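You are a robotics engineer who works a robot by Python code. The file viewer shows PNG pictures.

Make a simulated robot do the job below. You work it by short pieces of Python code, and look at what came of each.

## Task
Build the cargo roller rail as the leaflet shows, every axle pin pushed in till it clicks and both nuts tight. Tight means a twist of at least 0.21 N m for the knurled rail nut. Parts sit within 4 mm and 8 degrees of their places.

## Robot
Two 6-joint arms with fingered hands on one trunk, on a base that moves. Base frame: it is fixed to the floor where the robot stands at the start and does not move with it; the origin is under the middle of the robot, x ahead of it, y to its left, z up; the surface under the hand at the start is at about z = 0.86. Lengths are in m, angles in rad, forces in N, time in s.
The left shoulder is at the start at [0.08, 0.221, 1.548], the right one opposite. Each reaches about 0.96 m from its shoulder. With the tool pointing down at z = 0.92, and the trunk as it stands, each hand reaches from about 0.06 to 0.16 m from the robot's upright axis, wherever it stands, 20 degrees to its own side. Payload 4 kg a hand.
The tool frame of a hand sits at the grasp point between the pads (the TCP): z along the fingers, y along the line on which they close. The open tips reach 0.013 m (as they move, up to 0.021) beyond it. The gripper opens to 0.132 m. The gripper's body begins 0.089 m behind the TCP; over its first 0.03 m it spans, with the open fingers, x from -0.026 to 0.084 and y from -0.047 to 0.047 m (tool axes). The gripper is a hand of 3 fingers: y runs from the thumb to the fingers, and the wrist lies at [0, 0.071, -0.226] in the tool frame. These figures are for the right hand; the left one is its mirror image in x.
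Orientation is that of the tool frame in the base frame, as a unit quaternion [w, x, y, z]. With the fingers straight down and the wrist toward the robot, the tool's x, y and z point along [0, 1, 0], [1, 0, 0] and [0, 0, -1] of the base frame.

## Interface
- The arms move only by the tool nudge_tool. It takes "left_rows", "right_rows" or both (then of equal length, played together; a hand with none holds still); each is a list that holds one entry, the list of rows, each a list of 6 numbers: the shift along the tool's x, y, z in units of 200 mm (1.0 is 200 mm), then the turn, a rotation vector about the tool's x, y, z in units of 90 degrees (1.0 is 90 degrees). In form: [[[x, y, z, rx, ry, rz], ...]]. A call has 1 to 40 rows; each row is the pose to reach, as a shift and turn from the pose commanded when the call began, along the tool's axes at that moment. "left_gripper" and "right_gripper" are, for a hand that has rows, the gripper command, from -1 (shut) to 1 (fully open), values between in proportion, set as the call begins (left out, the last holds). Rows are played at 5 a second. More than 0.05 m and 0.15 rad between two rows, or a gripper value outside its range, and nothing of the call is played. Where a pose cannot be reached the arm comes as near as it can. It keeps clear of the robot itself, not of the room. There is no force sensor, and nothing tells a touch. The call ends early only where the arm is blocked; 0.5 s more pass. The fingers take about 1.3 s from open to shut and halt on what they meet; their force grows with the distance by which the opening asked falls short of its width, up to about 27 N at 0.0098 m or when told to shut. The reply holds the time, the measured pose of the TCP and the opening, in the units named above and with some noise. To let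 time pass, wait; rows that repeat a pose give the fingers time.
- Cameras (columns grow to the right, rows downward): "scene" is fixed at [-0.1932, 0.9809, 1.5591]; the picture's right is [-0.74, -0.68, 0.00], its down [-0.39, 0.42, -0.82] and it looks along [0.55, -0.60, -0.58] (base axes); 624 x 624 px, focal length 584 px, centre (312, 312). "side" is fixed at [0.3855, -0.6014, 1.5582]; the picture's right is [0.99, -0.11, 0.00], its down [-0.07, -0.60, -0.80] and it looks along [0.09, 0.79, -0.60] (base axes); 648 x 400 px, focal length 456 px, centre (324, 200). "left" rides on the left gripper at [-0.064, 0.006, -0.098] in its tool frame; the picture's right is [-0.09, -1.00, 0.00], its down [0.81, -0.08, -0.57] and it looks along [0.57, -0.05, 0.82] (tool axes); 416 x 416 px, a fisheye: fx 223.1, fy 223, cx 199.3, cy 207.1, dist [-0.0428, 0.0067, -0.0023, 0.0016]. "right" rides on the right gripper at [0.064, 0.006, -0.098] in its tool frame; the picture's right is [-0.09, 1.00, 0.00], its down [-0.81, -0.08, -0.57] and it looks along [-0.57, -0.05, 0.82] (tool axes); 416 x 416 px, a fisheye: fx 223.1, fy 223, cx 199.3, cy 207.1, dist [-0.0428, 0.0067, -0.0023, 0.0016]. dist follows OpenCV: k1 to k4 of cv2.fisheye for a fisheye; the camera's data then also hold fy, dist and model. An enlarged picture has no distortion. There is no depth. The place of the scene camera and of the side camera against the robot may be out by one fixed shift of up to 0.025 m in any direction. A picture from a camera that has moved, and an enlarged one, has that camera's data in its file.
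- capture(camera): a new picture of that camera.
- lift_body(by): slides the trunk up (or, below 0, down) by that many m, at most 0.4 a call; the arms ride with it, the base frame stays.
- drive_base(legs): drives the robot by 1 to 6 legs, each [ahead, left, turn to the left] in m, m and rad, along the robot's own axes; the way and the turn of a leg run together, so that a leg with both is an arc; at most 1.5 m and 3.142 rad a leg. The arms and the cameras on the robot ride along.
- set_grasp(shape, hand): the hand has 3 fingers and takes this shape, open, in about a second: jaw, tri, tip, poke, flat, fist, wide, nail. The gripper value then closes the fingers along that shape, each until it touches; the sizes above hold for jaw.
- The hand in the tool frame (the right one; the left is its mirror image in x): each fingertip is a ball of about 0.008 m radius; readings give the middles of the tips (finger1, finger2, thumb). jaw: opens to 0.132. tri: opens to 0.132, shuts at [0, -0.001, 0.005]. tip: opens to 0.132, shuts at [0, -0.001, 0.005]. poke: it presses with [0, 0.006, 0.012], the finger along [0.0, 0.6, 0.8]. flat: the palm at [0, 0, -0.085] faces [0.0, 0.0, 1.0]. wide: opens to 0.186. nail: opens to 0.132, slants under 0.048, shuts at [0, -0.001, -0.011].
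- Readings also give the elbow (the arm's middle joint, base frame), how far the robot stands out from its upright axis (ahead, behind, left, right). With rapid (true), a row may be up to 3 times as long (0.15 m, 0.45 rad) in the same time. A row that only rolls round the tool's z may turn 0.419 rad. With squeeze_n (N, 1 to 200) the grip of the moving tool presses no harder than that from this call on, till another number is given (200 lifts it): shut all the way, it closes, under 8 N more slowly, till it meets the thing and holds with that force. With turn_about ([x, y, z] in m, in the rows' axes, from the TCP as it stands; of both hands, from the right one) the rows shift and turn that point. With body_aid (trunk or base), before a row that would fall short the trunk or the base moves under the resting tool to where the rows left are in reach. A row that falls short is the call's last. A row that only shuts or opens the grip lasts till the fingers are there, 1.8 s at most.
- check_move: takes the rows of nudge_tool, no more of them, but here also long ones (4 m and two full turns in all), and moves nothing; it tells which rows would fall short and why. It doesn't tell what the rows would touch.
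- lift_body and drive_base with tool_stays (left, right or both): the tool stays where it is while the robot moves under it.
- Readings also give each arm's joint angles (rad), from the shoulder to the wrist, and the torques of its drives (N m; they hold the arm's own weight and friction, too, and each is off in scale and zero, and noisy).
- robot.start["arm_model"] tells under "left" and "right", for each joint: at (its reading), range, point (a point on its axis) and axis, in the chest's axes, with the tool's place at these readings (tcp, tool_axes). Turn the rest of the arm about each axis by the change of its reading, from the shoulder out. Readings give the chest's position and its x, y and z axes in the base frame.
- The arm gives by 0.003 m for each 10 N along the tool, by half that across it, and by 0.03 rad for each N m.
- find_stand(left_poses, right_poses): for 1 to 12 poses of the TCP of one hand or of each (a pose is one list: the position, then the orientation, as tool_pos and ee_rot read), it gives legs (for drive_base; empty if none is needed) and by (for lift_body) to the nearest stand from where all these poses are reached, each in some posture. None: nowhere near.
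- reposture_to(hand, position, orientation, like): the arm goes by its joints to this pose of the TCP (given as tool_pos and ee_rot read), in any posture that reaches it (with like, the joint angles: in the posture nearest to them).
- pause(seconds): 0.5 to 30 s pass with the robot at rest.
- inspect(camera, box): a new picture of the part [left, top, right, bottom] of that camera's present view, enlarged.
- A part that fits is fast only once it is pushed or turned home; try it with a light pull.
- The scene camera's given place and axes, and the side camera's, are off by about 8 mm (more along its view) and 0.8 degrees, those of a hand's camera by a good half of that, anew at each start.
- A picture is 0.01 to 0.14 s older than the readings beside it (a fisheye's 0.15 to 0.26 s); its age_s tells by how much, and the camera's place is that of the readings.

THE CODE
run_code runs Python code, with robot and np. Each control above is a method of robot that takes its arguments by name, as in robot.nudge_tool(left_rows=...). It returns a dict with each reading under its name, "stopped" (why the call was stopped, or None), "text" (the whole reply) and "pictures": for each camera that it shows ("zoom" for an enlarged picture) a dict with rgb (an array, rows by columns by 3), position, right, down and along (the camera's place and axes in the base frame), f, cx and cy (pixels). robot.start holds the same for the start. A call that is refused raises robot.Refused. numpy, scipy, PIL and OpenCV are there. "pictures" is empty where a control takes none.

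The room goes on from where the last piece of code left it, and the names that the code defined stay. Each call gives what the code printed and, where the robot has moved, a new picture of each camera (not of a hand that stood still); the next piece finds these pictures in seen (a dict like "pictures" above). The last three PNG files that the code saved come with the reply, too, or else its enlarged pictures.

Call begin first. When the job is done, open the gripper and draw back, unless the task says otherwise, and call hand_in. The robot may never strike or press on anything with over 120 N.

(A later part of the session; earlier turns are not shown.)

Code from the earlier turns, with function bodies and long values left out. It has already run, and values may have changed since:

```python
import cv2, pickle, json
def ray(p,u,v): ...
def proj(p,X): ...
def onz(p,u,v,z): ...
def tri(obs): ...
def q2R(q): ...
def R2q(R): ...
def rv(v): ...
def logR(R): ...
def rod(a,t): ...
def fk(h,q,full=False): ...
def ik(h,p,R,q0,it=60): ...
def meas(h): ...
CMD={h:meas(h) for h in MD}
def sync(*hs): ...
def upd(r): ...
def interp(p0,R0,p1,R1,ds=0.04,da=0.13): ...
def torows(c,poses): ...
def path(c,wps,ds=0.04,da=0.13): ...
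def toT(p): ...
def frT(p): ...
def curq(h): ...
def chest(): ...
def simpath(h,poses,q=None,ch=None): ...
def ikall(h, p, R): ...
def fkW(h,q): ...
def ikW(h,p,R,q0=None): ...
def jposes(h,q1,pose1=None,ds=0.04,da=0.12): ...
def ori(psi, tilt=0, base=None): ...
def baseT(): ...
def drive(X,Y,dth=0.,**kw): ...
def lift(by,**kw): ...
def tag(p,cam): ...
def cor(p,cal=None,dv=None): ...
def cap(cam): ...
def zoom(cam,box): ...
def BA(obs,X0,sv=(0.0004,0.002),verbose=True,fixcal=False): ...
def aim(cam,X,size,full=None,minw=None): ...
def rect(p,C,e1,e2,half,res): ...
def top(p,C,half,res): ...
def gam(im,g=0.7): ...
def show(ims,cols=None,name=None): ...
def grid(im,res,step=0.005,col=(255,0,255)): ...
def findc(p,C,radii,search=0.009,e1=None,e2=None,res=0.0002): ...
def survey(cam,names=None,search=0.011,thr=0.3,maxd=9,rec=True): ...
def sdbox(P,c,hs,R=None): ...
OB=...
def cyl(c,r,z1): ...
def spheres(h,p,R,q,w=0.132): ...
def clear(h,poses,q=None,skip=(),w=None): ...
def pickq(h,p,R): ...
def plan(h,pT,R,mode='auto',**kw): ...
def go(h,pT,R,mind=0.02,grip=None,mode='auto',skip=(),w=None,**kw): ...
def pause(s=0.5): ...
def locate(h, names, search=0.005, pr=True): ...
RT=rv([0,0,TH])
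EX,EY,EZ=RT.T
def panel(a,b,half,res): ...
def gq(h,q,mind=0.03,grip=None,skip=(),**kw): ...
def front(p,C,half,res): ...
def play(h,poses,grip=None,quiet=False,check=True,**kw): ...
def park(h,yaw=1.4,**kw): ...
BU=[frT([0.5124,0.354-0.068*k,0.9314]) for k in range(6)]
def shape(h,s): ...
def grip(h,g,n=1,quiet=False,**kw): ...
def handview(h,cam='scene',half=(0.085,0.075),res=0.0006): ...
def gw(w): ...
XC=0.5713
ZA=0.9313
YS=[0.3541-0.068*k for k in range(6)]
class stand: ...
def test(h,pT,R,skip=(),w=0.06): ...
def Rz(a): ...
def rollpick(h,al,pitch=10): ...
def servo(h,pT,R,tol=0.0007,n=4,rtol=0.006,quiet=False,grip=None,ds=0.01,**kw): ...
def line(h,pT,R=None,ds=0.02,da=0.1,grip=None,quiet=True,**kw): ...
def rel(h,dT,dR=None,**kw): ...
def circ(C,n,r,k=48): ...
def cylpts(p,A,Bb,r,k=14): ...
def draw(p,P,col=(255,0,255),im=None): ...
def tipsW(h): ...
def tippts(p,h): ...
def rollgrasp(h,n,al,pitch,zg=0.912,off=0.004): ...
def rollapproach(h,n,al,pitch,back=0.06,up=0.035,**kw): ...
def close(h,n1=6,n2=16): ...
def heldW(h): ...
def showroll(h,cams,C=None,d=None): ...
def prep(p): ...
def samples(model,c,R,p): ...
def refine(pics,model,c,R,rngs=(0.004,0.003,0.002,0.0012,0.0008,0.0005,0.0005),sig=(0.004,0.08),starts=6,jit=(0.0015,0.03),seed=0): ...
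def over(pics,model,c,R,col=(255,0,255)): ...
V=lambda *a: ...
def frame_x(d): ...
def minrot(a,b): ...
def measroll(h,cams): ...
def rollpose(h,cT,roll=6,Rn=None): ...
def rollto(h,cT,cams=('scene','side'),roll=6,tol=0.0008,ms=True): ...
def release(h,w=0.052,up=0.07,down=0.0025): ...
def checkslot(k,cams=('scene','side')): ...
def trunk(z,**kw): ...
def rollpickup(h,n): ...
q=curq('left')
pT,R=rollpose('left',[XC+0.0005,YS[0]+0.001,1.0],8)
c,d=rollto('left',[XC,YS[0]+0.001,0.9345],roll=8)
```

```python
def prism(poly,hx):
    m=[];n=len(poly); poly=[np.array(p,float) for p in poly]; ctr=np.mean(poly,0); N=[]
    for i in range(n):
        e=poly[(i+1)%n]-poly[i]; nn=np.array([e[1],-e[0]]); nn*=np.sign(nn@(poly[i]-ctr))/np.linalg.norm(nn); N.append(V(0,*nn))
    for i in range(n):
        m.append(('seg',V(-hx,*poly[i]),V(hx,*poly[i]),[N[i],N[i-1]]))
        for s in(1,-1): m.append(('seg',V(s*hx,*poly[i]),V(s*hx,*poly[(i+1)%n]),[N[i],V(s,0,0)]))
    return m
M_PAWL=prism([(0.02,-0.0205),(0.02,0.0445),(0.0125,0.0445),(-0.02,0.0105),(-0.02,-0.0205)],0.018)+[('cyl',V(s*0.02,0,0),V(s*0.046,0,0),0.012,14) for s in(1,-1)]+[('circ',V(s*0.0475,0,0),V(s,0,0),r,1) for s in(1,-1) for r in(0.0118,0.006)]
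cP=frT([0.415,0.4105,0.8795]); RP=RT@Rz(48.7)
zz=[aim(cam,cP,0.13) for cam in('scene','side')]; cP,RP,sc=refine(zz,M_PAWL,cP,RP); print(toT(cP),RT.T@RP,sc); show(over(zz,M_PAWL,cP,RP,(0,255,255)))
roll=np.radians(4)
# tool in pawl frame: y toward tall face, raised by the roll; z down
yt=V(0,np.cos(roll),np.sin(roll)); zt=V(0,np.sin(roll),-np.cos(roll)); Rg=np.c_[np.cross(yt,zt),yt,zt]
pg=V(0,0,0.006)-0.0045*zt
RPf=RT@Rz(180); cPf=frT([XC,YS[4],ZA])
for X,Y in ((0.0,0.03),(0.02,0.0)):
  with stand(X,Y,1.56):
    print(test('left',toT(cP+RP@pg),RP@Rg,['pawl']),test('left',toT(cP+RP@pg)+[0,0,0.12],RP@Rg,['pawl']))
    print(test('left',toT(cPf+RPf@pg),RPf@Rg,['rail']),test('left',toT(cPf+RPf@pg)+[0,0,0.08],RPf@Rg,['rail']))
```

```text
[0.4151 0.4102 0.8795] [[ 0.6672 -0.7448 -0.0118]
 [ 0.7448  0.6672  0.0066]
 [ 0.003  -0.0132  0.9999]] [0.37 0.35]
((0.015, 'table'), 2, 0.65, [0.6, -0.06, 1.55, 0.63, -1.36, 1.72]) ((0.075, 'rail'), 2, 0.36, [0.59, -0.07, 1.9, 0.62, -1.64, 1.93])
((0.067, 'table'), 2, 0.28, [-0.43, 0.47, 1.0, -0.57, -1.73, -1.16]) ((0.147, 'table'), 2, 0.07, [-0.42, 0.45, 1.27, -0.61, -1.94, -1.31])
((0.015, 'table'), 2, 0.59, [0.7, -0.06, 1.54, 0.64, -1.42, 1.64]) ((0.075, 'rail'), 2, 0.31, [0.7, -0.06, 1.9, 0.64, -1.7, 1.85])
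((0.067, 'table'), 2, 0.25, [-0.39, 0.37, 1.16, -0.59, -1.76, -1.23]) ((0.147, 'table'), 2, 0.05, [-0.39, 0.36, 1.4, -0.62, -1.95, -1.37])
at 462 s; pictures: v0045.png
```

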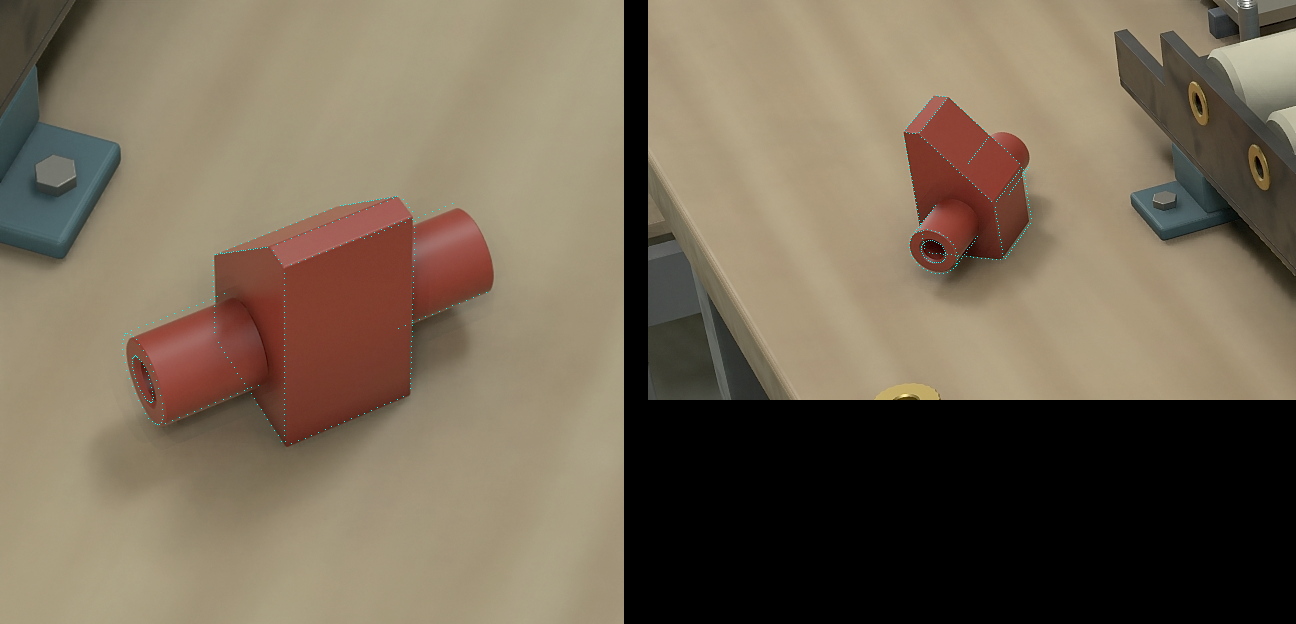

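```python
def mpawl(b=0.020,t=0.045,l=0.011,ry=0.012,hx=0.018,hy=0.020,r=0.011,rh=0.006,L=0.0475):
    return prism([(hy,-b),(hy,t),(ry,t),(-hy,l),(-hy,-b)],hx)+[('cyl',V(s*0.02,0,0),V(s*(L-0.001),0,0),r,14) for s in(1,-1)]+[('circ',V(s*L,0,0),V(s,0,0),q,1) for s in(1,-1) for q in(r-0.0002,rh)]
par=dict(b=0.020,t=0.045,l=0.011,ry=0.012,hx=0.018,hy=0.020,r=0.011,rh=0.006,L=0.0475)
cP=frT([0.4151,0.4102,0.879]); RP=RT@Rz(48.2); sg=(0.003,0.003,0.003,1e-4,1e-4,0.05)
def sco(par):
    return refine(zz,mpawl(**par),cP,RP,rngs=(0.0012,0.0008,0.0005),sig=sg,starts=1)
for it in range(2):
    for k in par:
        c=[(sco({**par,k:par[k]+d})[2].mean(),d) for d in(-0.001,-0.0005,0,0.0005,0.001)]; par[k]+=max(c)[1]
cP,RP,sc=sco(par); M_PAWL=mpawl(**par); print({k:round(v,4) for k,v in par.items()},toT(cP),np.degrees(logR(RT.T@RP)),sc)
drive(0.0,0.03)
gP=toT(cP+RP@pg); RgP=RP@Rg
go('left',gP+[0,0,0.09],RgP,grip=gw(0.062))
line('left',gP+[0,0,0.02],ds=0.012); line('left',gP,ds=0.006); servo('left',gP,RgP,tol=0.0008)
zz=[aim(cam,cP,0.13) for cam in('left','scene')]
show([draw(z,np.r_[tippts(z,'left'),samples(M_PAWL,cP,RP,z)[0]],(0,255,255)) for z in zz])
```

```text
{'b': 0.0195, 't': 0.0445, 'l': 0.012, 'ry': 0.0125, 'hx': 0.0175, 'hy': 0.02, 'r': 0.0115, 'rh': 0.0065, 'L': 0.047} [0.4147 0.411  0.8791] [ 0.      0.     48.3118] [0.48 0.52]
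base [-0.0018  0.0317 -0.0013] None
left at [0.4154 0.412  0.9769] err mm [ 0.5  1.3 -2.7] rot [-0.004 -0.004 -0.001] w 0.0621
servo 1 at [0.4146 0.4108 0.8899] err [-0.3 -0.   0.3] rot [-4. -4. -1.] cmd-tgt [-0.6 -0.6  2.7]
at 471 s; pictures: scene, right, left, side, v0046.png
```

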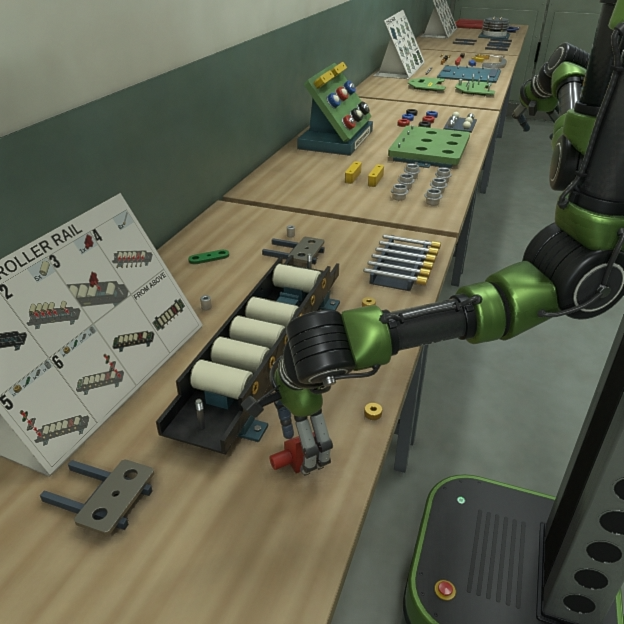

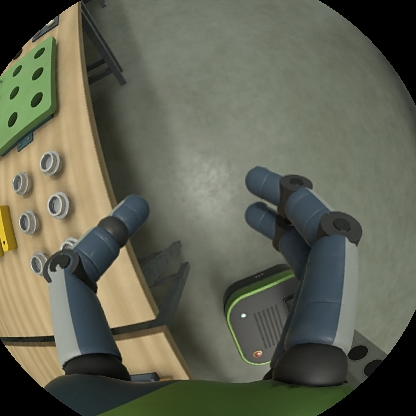

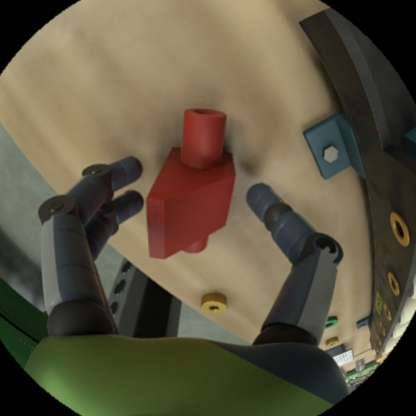

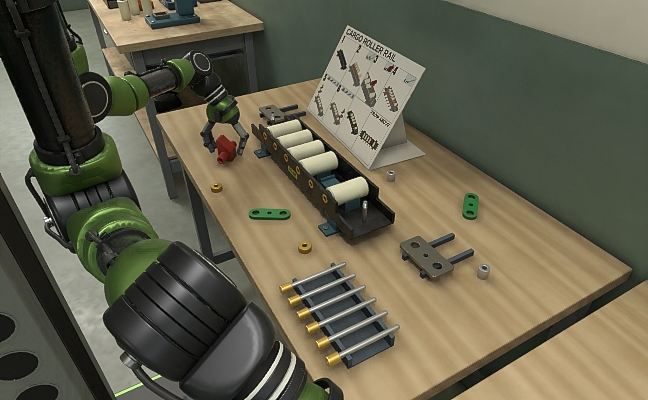

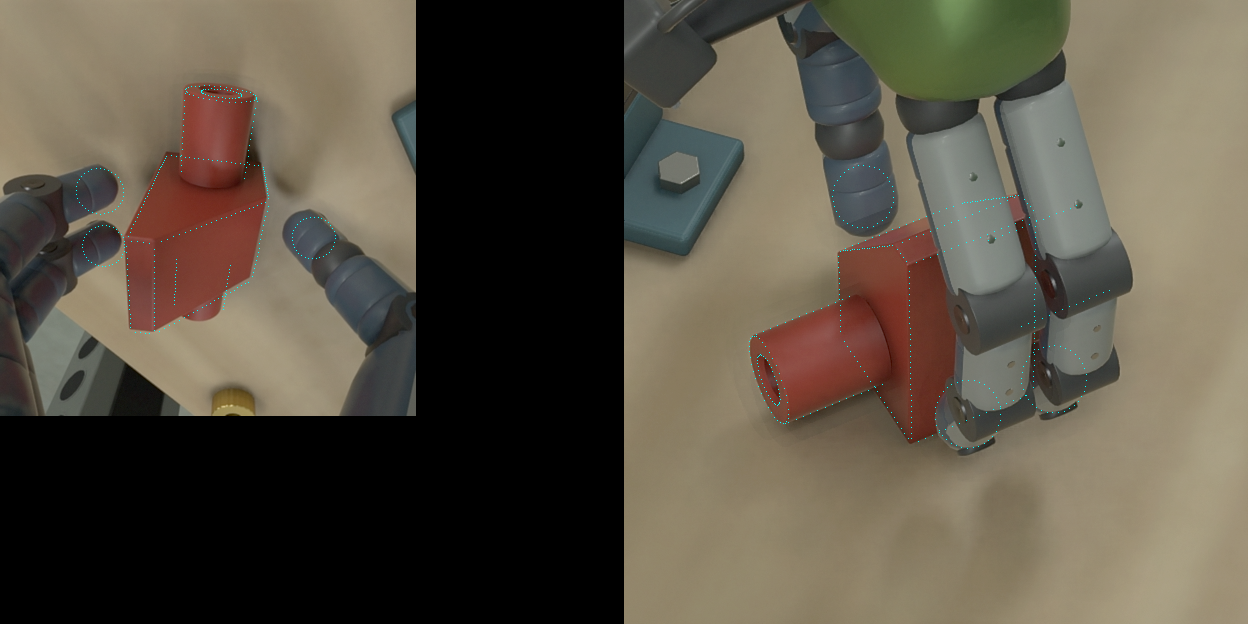

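```python
HO={}
def sethold(h,c,R): p,Rh=meas(h); HO[h]=(Rh.T@(c-p),Rh.T@R)
def objW(h): p,Rh=meas(h); return p+Rh@HO[h][0],Rh@HO[h][1]
def toolfor(h,cT,R): Rh=R@HO[h][1].T; return np.asarray(cT)-toT(Rh@HO[h][0]),Rh
def measobj(h,model,cams=('scene','side'),size=0.13,sh=True,off=None,**kw):
    C,R0=objW(h); A=C if off is None else C+R0@off; zz=[aim(cam,A,size) for cam in cams]; c,R,sc=refine(zz,model,C,R0,**kw); sethold(h,c,R)
    print('obj',toT(c),'rot',np.degrees(logR(RT.T@R)).round(1),'shift',(RT.T@(c-C)*1000).round(1),sc)
    if sh: show(over(zz,model,c,R,(0,255,255)))
    return c,R
close('left',6,18); pause(); sethold('left',cP,RP); del OB['pawl']
rel('left',[0,0,0.02],ds=0.007); rel('left',[0,0,0.08]); pause(); measobj('left',M_PAWL,('left','side'),starts=8)
go('left',[0.50,0.33,1.17],ori(130,25),mind=0.06)
print(plan('left',[0.52,0.2,1.15],ori(-100,25),'joint')[1])
go('left',[0.52,0.2,1.15],ori(-100,25),mind=0.09,mode='joint')
pT,R=toolfor('left',[XC,YS[4],1.0],RPf)
go('left',pT+[0,0,0.01],R,mind=0.04); line('left',pT,R); pause(); c,R=measobj('left',M_PAWL,starts=8)
```

```text
w 0.0376 [[-0.0121, 0.0255, 0.0047], [0.0118, 0.0262, 0.0043], [0.0, -0.0264, 0.0041]]
w 0.0364 [[-0.0126, 0.0247, 0.0056], [0.0117, 0.0249, 0.0053], [0.0001, -0.0259, 0.0048]]
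obj [0.415  0.4116 0.9787] rot [-0.4  0.3 47.2] shift [-1.7  0.1 -0.2] [0.29 0.44]
left at [0.4992 0.3326 1.1713] err mm [-0.8  2.6  1.3] rot [-0.003  0.    -0.004] w 0.0351
{'d': (0.175, 'rail', 33, 1), 'e': 0.0, 'marg': 0.22, 'jump': 0.11, 'q': array([-0.34,  0.04,  2.13, -0.86, -1.78, -1.6 ])}
left at [0.5225 0.2026 1.1497] err mm [ 2.5  2.6 -0.3] rot [-0.    -0.001 -0.002] w 0.0359
left at [0.5706 0.0838 1.0229] err mm [0.2 0.4 2.3] rot [-0.    -0.001  0.001] w 0.0359
obj [0.5722 0.0852 0.9992] rot [  -1.1   -2.4 -179.5] shift [-0.6  2.2 -1.3] [0.38 0.36]
at 490 s; pictures: scene, left, side, v0047.png, v0048.png
```

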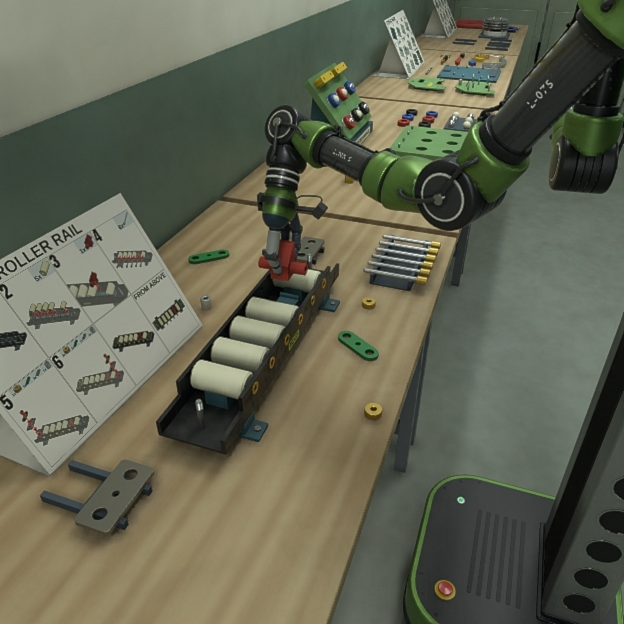

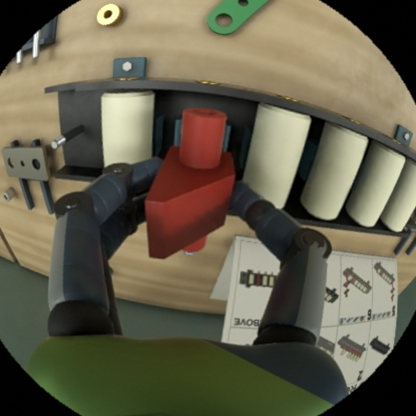

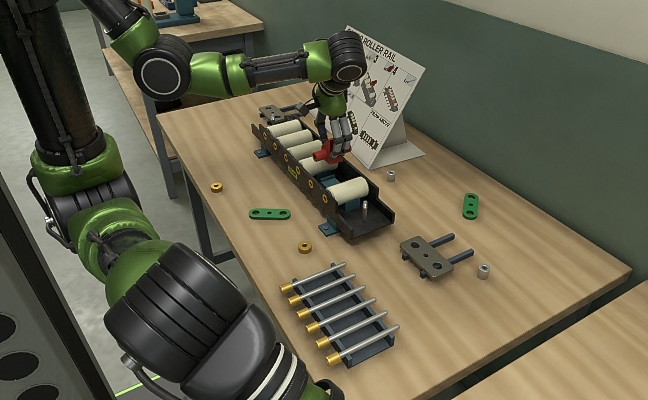

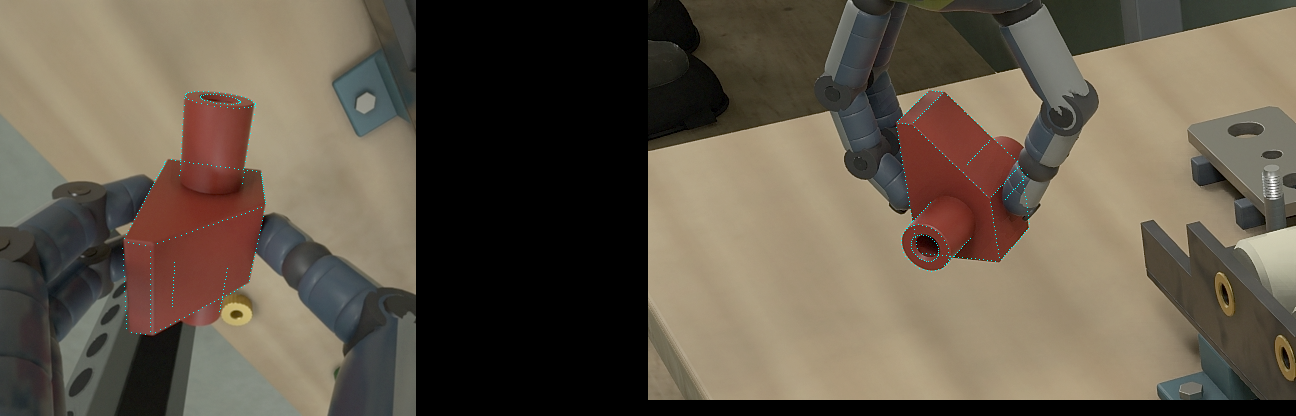

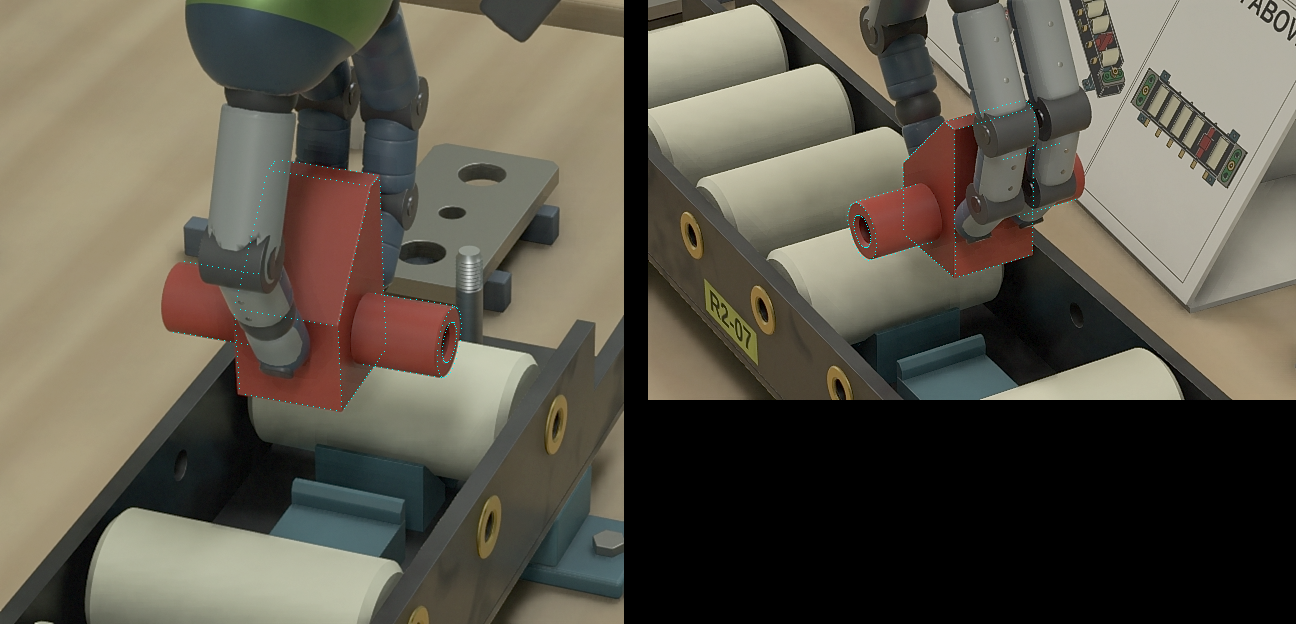

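```python
LAST={}
def vmeas(h,model,cams=('scene','side'),size=0.13,off=None,**kw):
    C,R0=objW(h); A=C if off is None else C+R0@off; zz=[aim(cam,A,size) for cam in cams]; c,R,sc=refine(zz,model,C,R0,**kw); sethold(h,c,R)
    LAST.update(zz=zz,model=model,c=c,R=R,sc=sc,shift=RT.T@(c-C)); return c,R
def showlast(col=(0,255,255)): show(over(LAST['zz'],LAST['model'],LAST['c'],LAST['R'],col))
def vmove(h,c,R,cT,Rt,gain=1.,rgain=1.,axis=None,ds=0.006,check=True,**kw):
    if axis is not None: Rt=minrot(R[:,axis],Rt[:,axis])@R
    D=rv(rgain*logR(Rt@R.T)); p0,R0=CMD[h]; pm=meas(h)[0]
    r=play(h,path(CMD[h],[(p0+gain*(frT(cT)-c)+(D-np.eye(3))@(pm-c),D@R0)],ds,0.05),quiet=True,check=check,**kw)
    if r['stopped']: raise RuntimeError('stopped')
def vservo(h,model,cT,Rt,tol=(0.0006,0.0006,0.001),rtol=0.012,n=4,axis=None,fresh=False,minsc=0.12,**kw):
    cT=np.array(cT,float)
    for i in range(n+1):
        if i==0 and not fresh: c,R=objW(h)
        else:
            pause(); c,R=vmeas(h,model,**kw)
            e=toT(c)-cT; er=RT.T@(logR(R@Rt.T) if axis is None else np.cross(Rt[:,axis],R[:,axis]))
            print(' ',i,'err',(e*1000).round(1),'rot',(er*1000).round(0),'shift',(LAST['shift']*1000).round(1),LAST['sc'])
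            if LAST['sc'].min()<minsc: showlast(); raise RuntimeError('poor fit')
            if (np.abs(e)<=tol).all() and np.linalg.norm(er)<rtol: return True
            if i==n: return False
        vmove(h,c,R,cT,Rt,gain=1. if i==0 else 0.85,rgain=1 if i==0 else 0.7,axis=axis)
ok=vservo('left',M_PAWL,[XC,YS[4],0.965],RPf,tol=(0.001,0.001,0.002)); 
ok=vservo('left',M_PAWL,[XC,YS[4],0.9425],RPf,tol=(0.001,0.0005,0.001)); print(ok); showlast()
```

```text
1 err [-2.2  1.5 -1.1] rot [ 1.  6. -3.] shift [-0.8 -0.3  0.9] [0.34 0.34]
  2 err [ 0.1 -0.5 -0.1] rot [-14.   7.  -8.] shift [ 0.2 -0.4 -1.3] [0.29 0.39]
  3 err [-0.2 -0.6  0.4] rot [ 2. -0.  5.] shift [-0.4  0.1 -0. ] [0.32 0.32]
  1 err [0.2 1.1 0.4] rot [7. 0. 4.] shift [ 0.9  0.3 -0. ] [0.28 0.29]
  2 err [ 0.4  0.1 -0. ] rot [13. -1.  9.] shift [ 0.2 -0.2  1. ] [0.29 0.27]
  3 err [-0.   0.   0.2] rot [ 3. -2. -3.] shift [-0.5  0.3  0.6] [0.27 0.3 ]
True
at 498 s; pictures: scene, left, side, v0049.png
```

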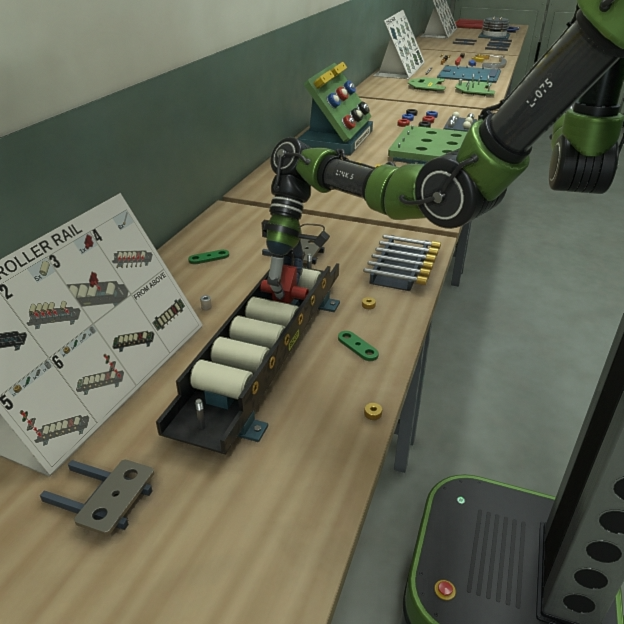

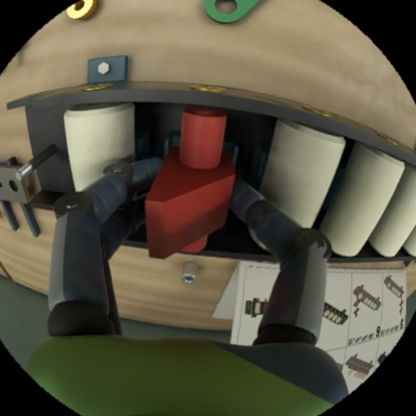

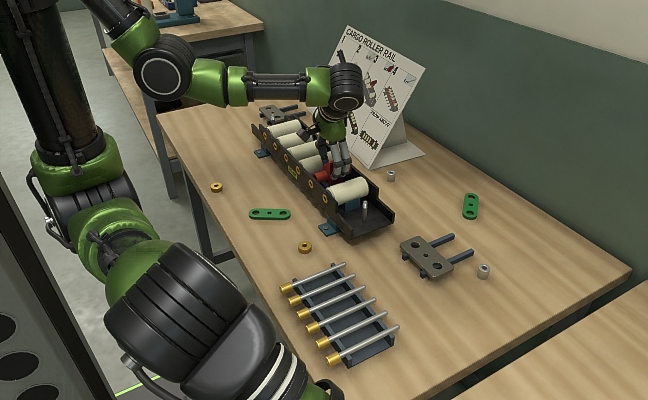

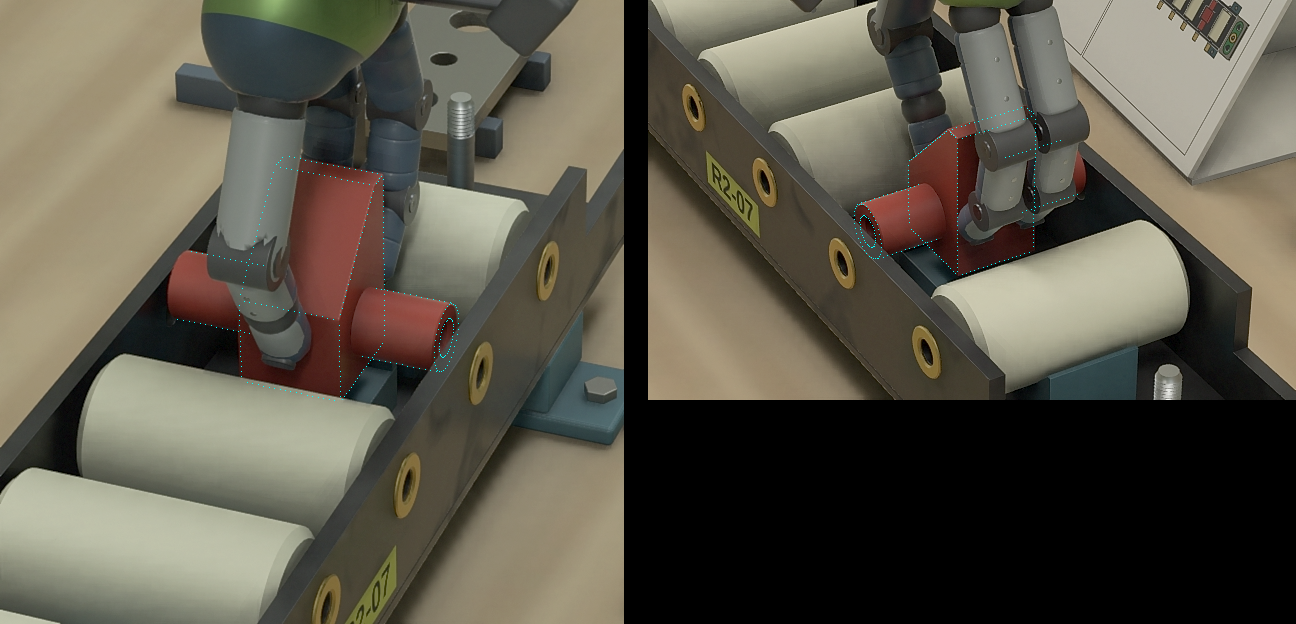

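```python
vservo('left',M_PAWL,[XC,YS[4],0.9365],RPf,tol=(0.001,0.0007,0.0015),rtol=0.02,n=2)
vservo('left',M_PAWL,[XC,YS[4],0.9302],RPf,tol=(0.001,0.0007,0.0012),rtol=0.02,n=1); showlast()
```

```text
1 err [0.4 0.1 0.1] rot [-7. -6.  1.] shift [-0.2  0.2 -0.4] [0.25 0.23]
  1 err [-0.5 -0.5  0.6] rot [-10.   1.  -2.] shift [0.2 1.6 0.4] [0.25 0.2 ]
at 501 s; pictures: scene, left, side, v0050.png
```

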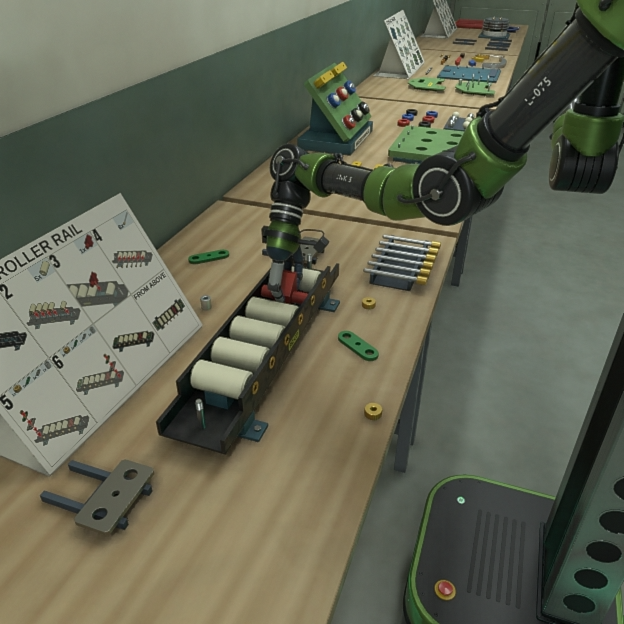

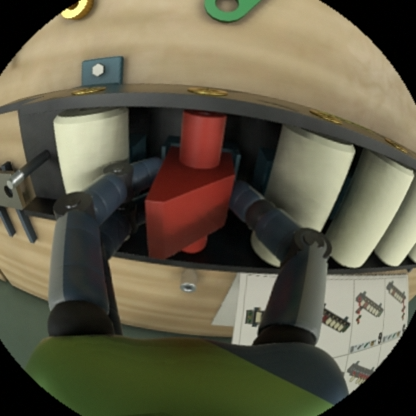

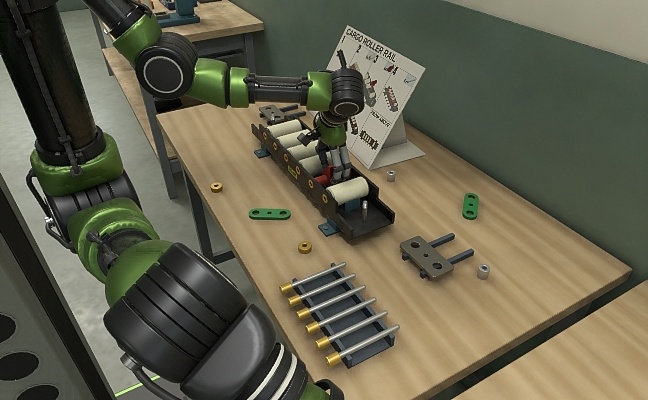

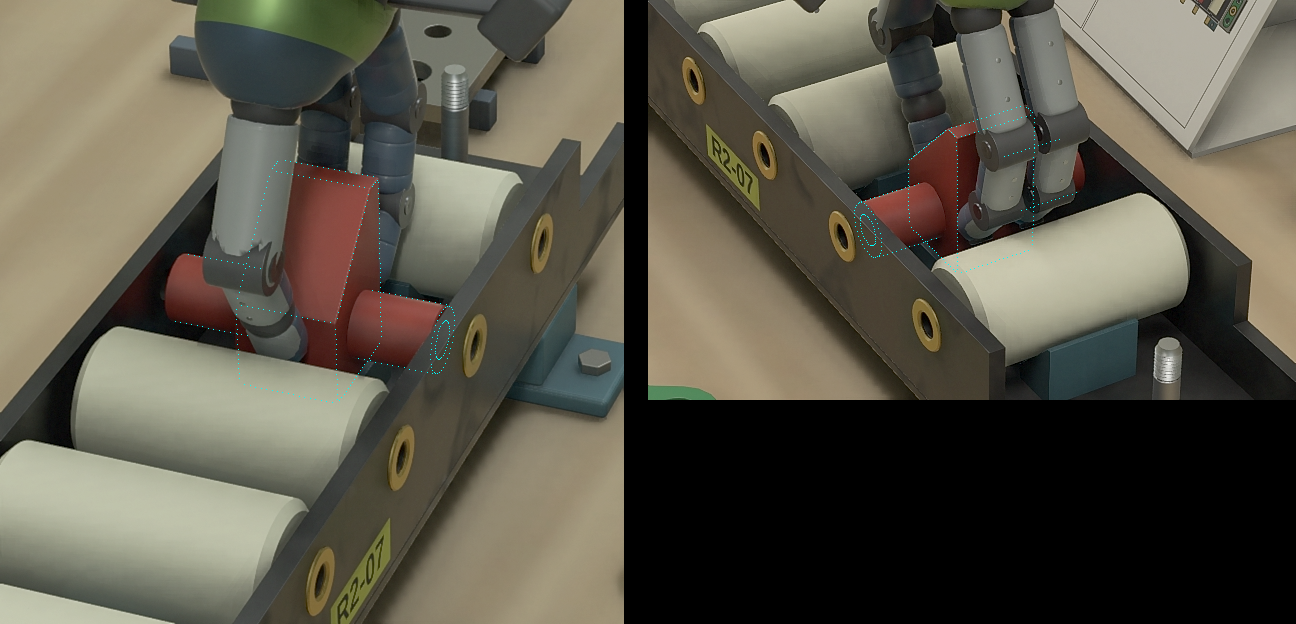

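```python
grip('left',gw(0.046),2,squeeze_n=8); pause()
rel('left',[0,0,0.02],ds=0.005); rel('left',[0,0,0.045],ds=0.008,grip=gw(0.056))
go('left',[0.50,0.25,1.11],ori(-110,15),mind=0.02); pause()
zz=[aim(cam,cPf,0.13) for cam in('scene','side')]; c,R,sc=refine(zz,M_PAWL,cPf,RPf); print((toT(c)-toT(cPf))*1000,logR(R@RPf.T),sc); show(over(zz,M_PAWL,c,R,(0,255,255)))
for k in (0,1,2,3,5): checkslot(k)
OB['pawl']=lambda P:sdbox(P,[XC,YS[4],0.95],[0.02,0.02,0.027])
```

```text
w 0.0457 [[-0.0114, 0.0311, 0.0052], [0.0119, 0.0299, 0.0053], [0.0002, -0.0321, 0.0038]]
left at [0.4985 0.2542 1.1078] err mm [-1.5  4.2 -2.2] rot [-0.008 -0.001  0.002] w 0.0558
[-0.4777 -0.4172 -0.6262] [-0.0042  0.0001 -0.0006] [0.32 0.29]
slot 1 off mm [ 1.  -0.2 -0.8] dir [ 1.     -0.0004  0.0015] [0.34 0.23]
slot 2 off mm [ 0.1 -0.  -1.2] dir [ 1.      0.0037 -0.0016] [0.33 0.23]
slot 3 off mm [-1.5 -0.1 -0.6] dir [ 1.     -0.0008  0.0013] [0.25 0.23]
slot 4 off mm [-1.4 -0.1 -0.5] dir [ 1.     -0.0002  0.0011] [0.25 0.23]
slot 6 off mm [ 0.6  0.  -0.7] dir [1.     0.0001 0.0009] [0.23 0.31]
at 508 s; pictures: scene, left, side, v0051.png
```

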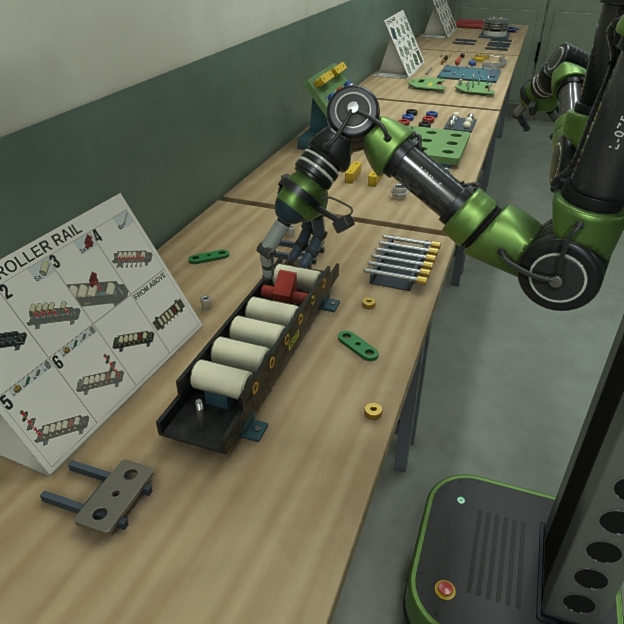

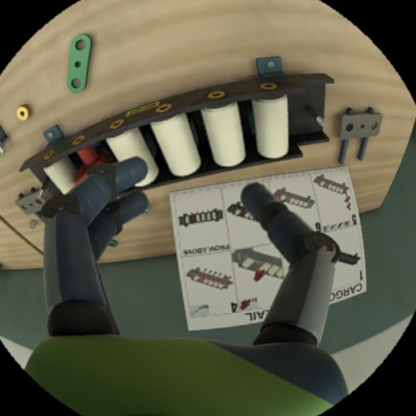

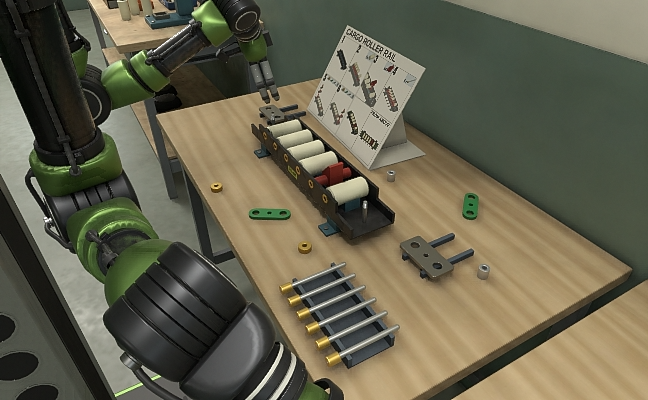

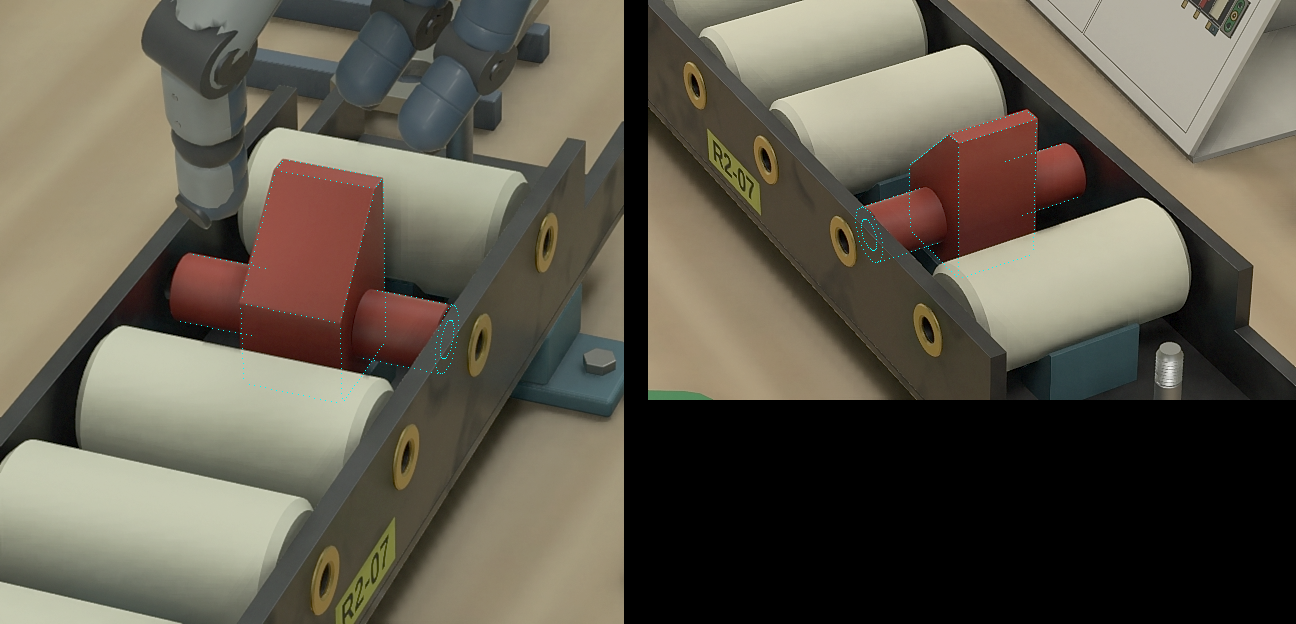

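```python
go('left',[0.42,0.45,1.14],ori(-120,15)); park('left'); pause()
def mpin(r=0.0045,L=0.124,rh=0.009,lh=0.022,ch=0.0015,s0=0.004):
    # origin at the tip, x toward the tip
    return [('cyl',V(-L+s0,0,0),V(-0.003,0,0),r,45),('cyl',V(-L-lh+0.002,0,0),V(-L-0.002,0,0),rh,12),('circ',V(-L,0,0),V(1,0,0),rh-0.0002,2,24),('circ',V(0,0,0),V(1,0,0),r-ch,2,16),('circ',V(-L-lh,0,0),V(-1,0,0),rh-0.0012,1,24)]
cN=frT([0.4705,-0.1462,0.8836]); zz=[aim(cam,cN-0.07*EX,0.17) for cam in('scene','side')]
par=dict(r=0.0045,L=0.124,rh=0.009,lh=0.022,ch=0.0015)
def sco(par): return refine(zz,mpin(**par),cN,RT,rngs=(0.0015,0.0008,0.0005),sig=(0.003,0.003,0.003,1e-4,0.03,0.03),starts=1)
for it in range(2):
    for k in par:
        c=[(sco({**par,k:par[k]+d})[2].mean(),d) for d in((-0.001,-0.0005,0,0.0005,0.001) if k[0] in'Ll' else(-0.0005,-0.00025,0,0.00025,0.0005))]; par[k]+=max(c)[1]
c,R,sc=sco(par); print(par,toT(c),logR(RT.T@R),sc); show(over(zz,mpin(**par),c,R,(255,0,0)))
def Rx(a): return rv(EX*np.radians(a))
for X,Y,z in ((0.0,0.10,1.52),(-0.03,0.12,1.52),(-0.03,0.12,1.56)):
  with stand(X,Y,z):
    print(X,Y,z)
    for y in(-0.146,-0.327): print(' pick',test('right',[0.387,y,0.888],Rx(-20)@ori(-90),['rack','table'],0.02),test('right',[0.387,y,0.97],Rx(-20)@ori(-90),['rack','table'],0.02))
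    for k in(0,5): print(' ins',test('right',[0.42,YS[k],0.936],Rx(-5)@ori(-90),w=0.01),test('right',[0.49,YS[k],0.936],Rx(-5)@ori(-90),w=0.01))
```

```text
left at [0.4208 0.4533 1.1384] err mm [ 0.8  3.3 -1.6] rot [-0.002 -0.005  0.002] w 0.0558
left at [0.1405 0.6778 1.0971] err mm [-1.1  5.5 -4.8] rot [-0.005 -0.004 -0.003] w 0.0558
{'r': 0.00475, 'L': 0.124, 'rh': 0.008749999999999999, 'lh': 0.022, 'ch': 0.001} [ 0.4702 -0.1465  0.8839] [ 0.     -0.0027  0.0017] [0.67 0.25]
0.0 0.1 1.52
 pick ((0.059, 'nut2'), 8, 0.37, [0.05, -0.2, 1.81, 0.35, -1.63, 1.55]) ((0.111, 'nut2'), 2, 0.15, [0.05, -0.18, 2.04, 0.36, -1.86, 1.63])
 pick ((0.161, 'plate2'), 16, 0.2, [0.57, -0.05, 1.67, 0.3, -1.81, 1.05]) None
 ins ((0.062, 'table'), 2, 0.63, [-0.89, 0.47, 1.11, 0.41, -1.11, 2.37]) ((0.001, 'rail'), 3, 0.77, [-0.8, 0.64, 0.81, 0.48, -1.04, 2.21])
 ins ((0.057, 'nut2'), 0, 0.43, [-0.24, -0.08, 1.83, 0.59, -1.58, 1.87]) ((0.001, 'rail'), 3, 0.42, [-0.2, 0.1, 1.62, 0.6, -1.58, 1.83])
-0.03 0.12 1.52
 pick ((0.059, 'nut2'), 8, 0.35, [0.1, -0.11, 1.73, 0.35, -1.66, 1.5]) ((0.111, 'nut2'), 2, 0.13, [0.1, -0.1, 1.96, 0.36, -1.88, 1.58])
 pick ((0.161, 'plate2'), 16, 0.21, [0.57, 0.05, 1.56, 0.3, -1.8, 1.04]) None
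 ins ((0.062, 'table'), 2, 0.7, [-0.83, 0.48, 1.08, 0.45, -1.13, 2.3]) ((0.001, 'rail'), 3, 0.71, [-0.74, 0.68, 0.74, 0.51, -1.05, 2.14])
 ins ((0.057, 'nut2'), 0, 0.39, [-0.17, -0.01, 1.76, 0.6, -1.62, 1.81]) ((0.001, 'rail'), 3, 0.41, [-0.15, 0.17, 1.53, 0.6, -1.6, 1.77])
-0.03 0.12 1.56
 pick ((0.059, 'nut2'), 8, 0.46, [0.1, -0.1, 1.6, 0.35, -1.55, 1.46]) ((0.111, 'nut2'), 2, 0.24, [0.1, -0.11, 1.86, 0.35, -1.77, 1.54])
 pick ((0.161, 'plate2'), 16, 0.33, [0.57, 0.06, 1.42, 0.29, -1.68, 1.01]) ((0.219, 'plate2'), 16, 0.09, [0.57, 0.05, 1.68, 0.31, -1.91, 1.08])
 ins ((0.062, 'table'), 2, 0.77, [-0.83, 0.51, 0.92, 0.48, -1.01, 2.23]) ((0.001, 'rail'), 3, 0.39, [-0.74, 0.78, 0.42, 0.59, -0.86, 2.0])
 ins ((0.057, 'nut2'), 0, 0.49, [-0.17, -0.01, 1.64, 0.6, -1.52, 1.75]) ((0.001, 'rail'), 3, 0.5, [-0.15, 0.17, 1.41, 0.61, -1.5, 1.7])
at 514 s; pictures: scene, left, side, v0052.png
```

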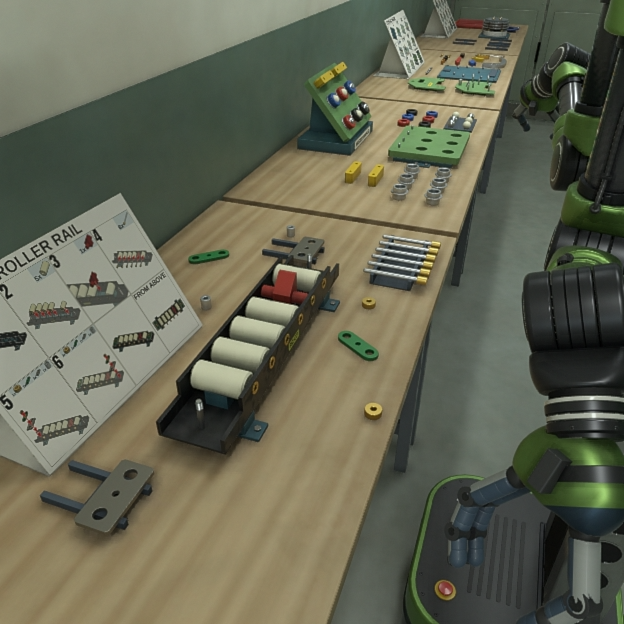

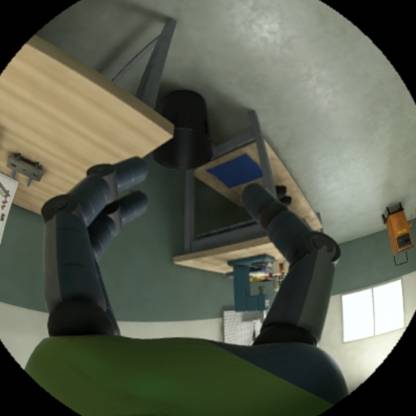

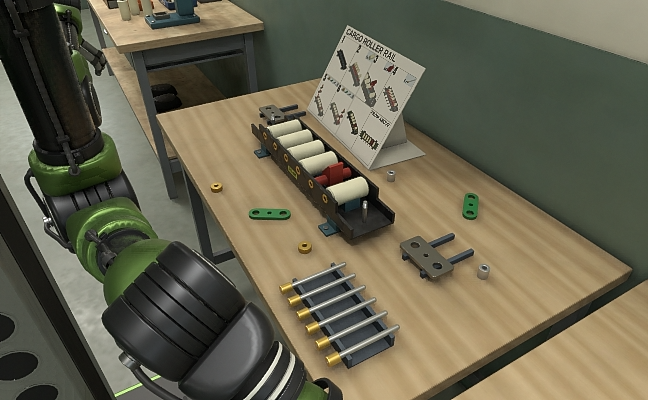

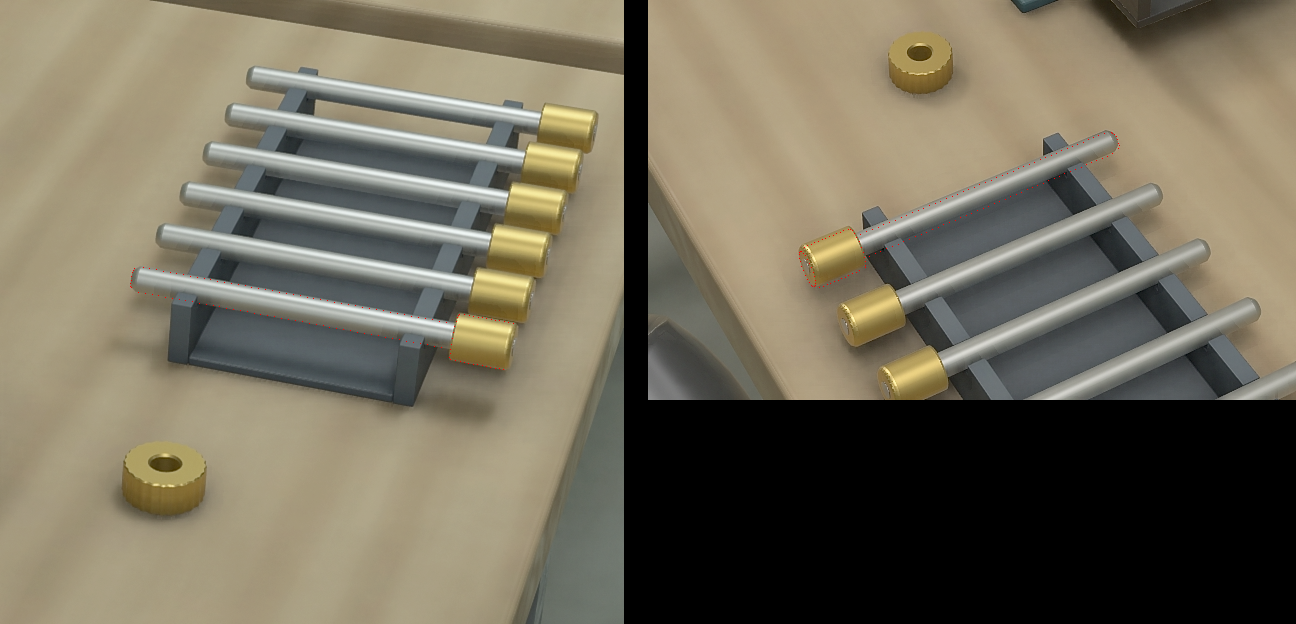

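```python
c,R,sc=refine(zz,mpin(**par),cN,RT,sig=(0.003,0.003,0.003,1e-4,0.03,0.03),starts=16,jit=(0.001,0.008)); print(toT(c),logR(RT.T@R),sc)
cN,RN=c,R
def sco(par): return refine(zz,mpin(**par),cN,RN,rngs=(0.0008,0.0005),sig=(0.003,0.003,0.003,1e-4,0.03,0.03),starts=1)
for it in range(2):
    for k in par:
        c=[(sco({**par,k:par[k]+d})[2].mean(),d) for d in((-0.001,-0.0005,0,0.0005,0.001) if k[0] in'Ll' else(-0.0005,-0.00025,0,0.00025,0.0005))]; par[k]+=max(c)[1]
c,R,sc=sco(par); print(par,toT(c),logR(RT.T@R),sc); PINPAR=dict(par); M_PIN=mpin(**par)
PINS=[]
for k in range(6):
    c0=c-EY*0.036*k; z2=[aim(cam,c0-0.07*EX,0.17) for cam in('scene','side')]
    ck,Rk,sc=refine(z2,M_PIN,c0,R,sig=(0.003,0.003,0.003,1e-4,0.03,0.03),starts=12,jit=(0.001,0.008)); PINS.append((ck,Rk)); print(k,toT(ck),logR(RT.T@Rk),sc)
z3=[aim(cam,c-0.01*EX,0.03) for cam in('scene','side')]; z4=aim('scene',BU[0],0.03)
show([cv2.resize(i[i.shape[0]//2-70:i.shape[0]//2+70,i.shape[1]//2-70:i.shape[1]//2+70],None,fx=3,fy=3,interpolation=cv2.INTER_CUBIC) for i in over(z3,M_PIN,c,R,(255,0,0))+[gam(z4['rgb'])]])
```

```text
[ 0.4704 -0.1455  0.8845] [ 0.     -0.0019  0.0009] [0.64 0.36]
{'r': 0.00475, 'L': 0.124, 'rh': 0.008749999999999999, 'lh': 0.022, 'ch': 0.00175} [ 0.4704 -0.1455  0.8846] [-0.     -0.0021  0.0007] [0.66 0.37]
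0 [ 0.4704 -0.1455  0.8846] [-0.     -0.0021  0.0008] [0.66 0.36]
1 [ 0.4704 -0.1815  0.8844] [ 0.     -0.0008  0.0016] [0.43 0.51]
2 [ 0.4704 -0.2175  0.8846] [ 0.     -0.004   0.0031] [0.47 0.55]
3 [ 0.4703 -0.2533  0.8844] [ 0.     -0.0001  0.006 ] [0.63 0.51]
4 [ 0.4705 -0.2892  0.8842] [ 0.     -0.0026  0.0043] [0.37 0.5 ]
5 [ 0.4704 -0.3255  0.8847] [ 0.     -0.0029  0.0034] [0.42 0.52]
at 514 s; pictures: v0053.png
```

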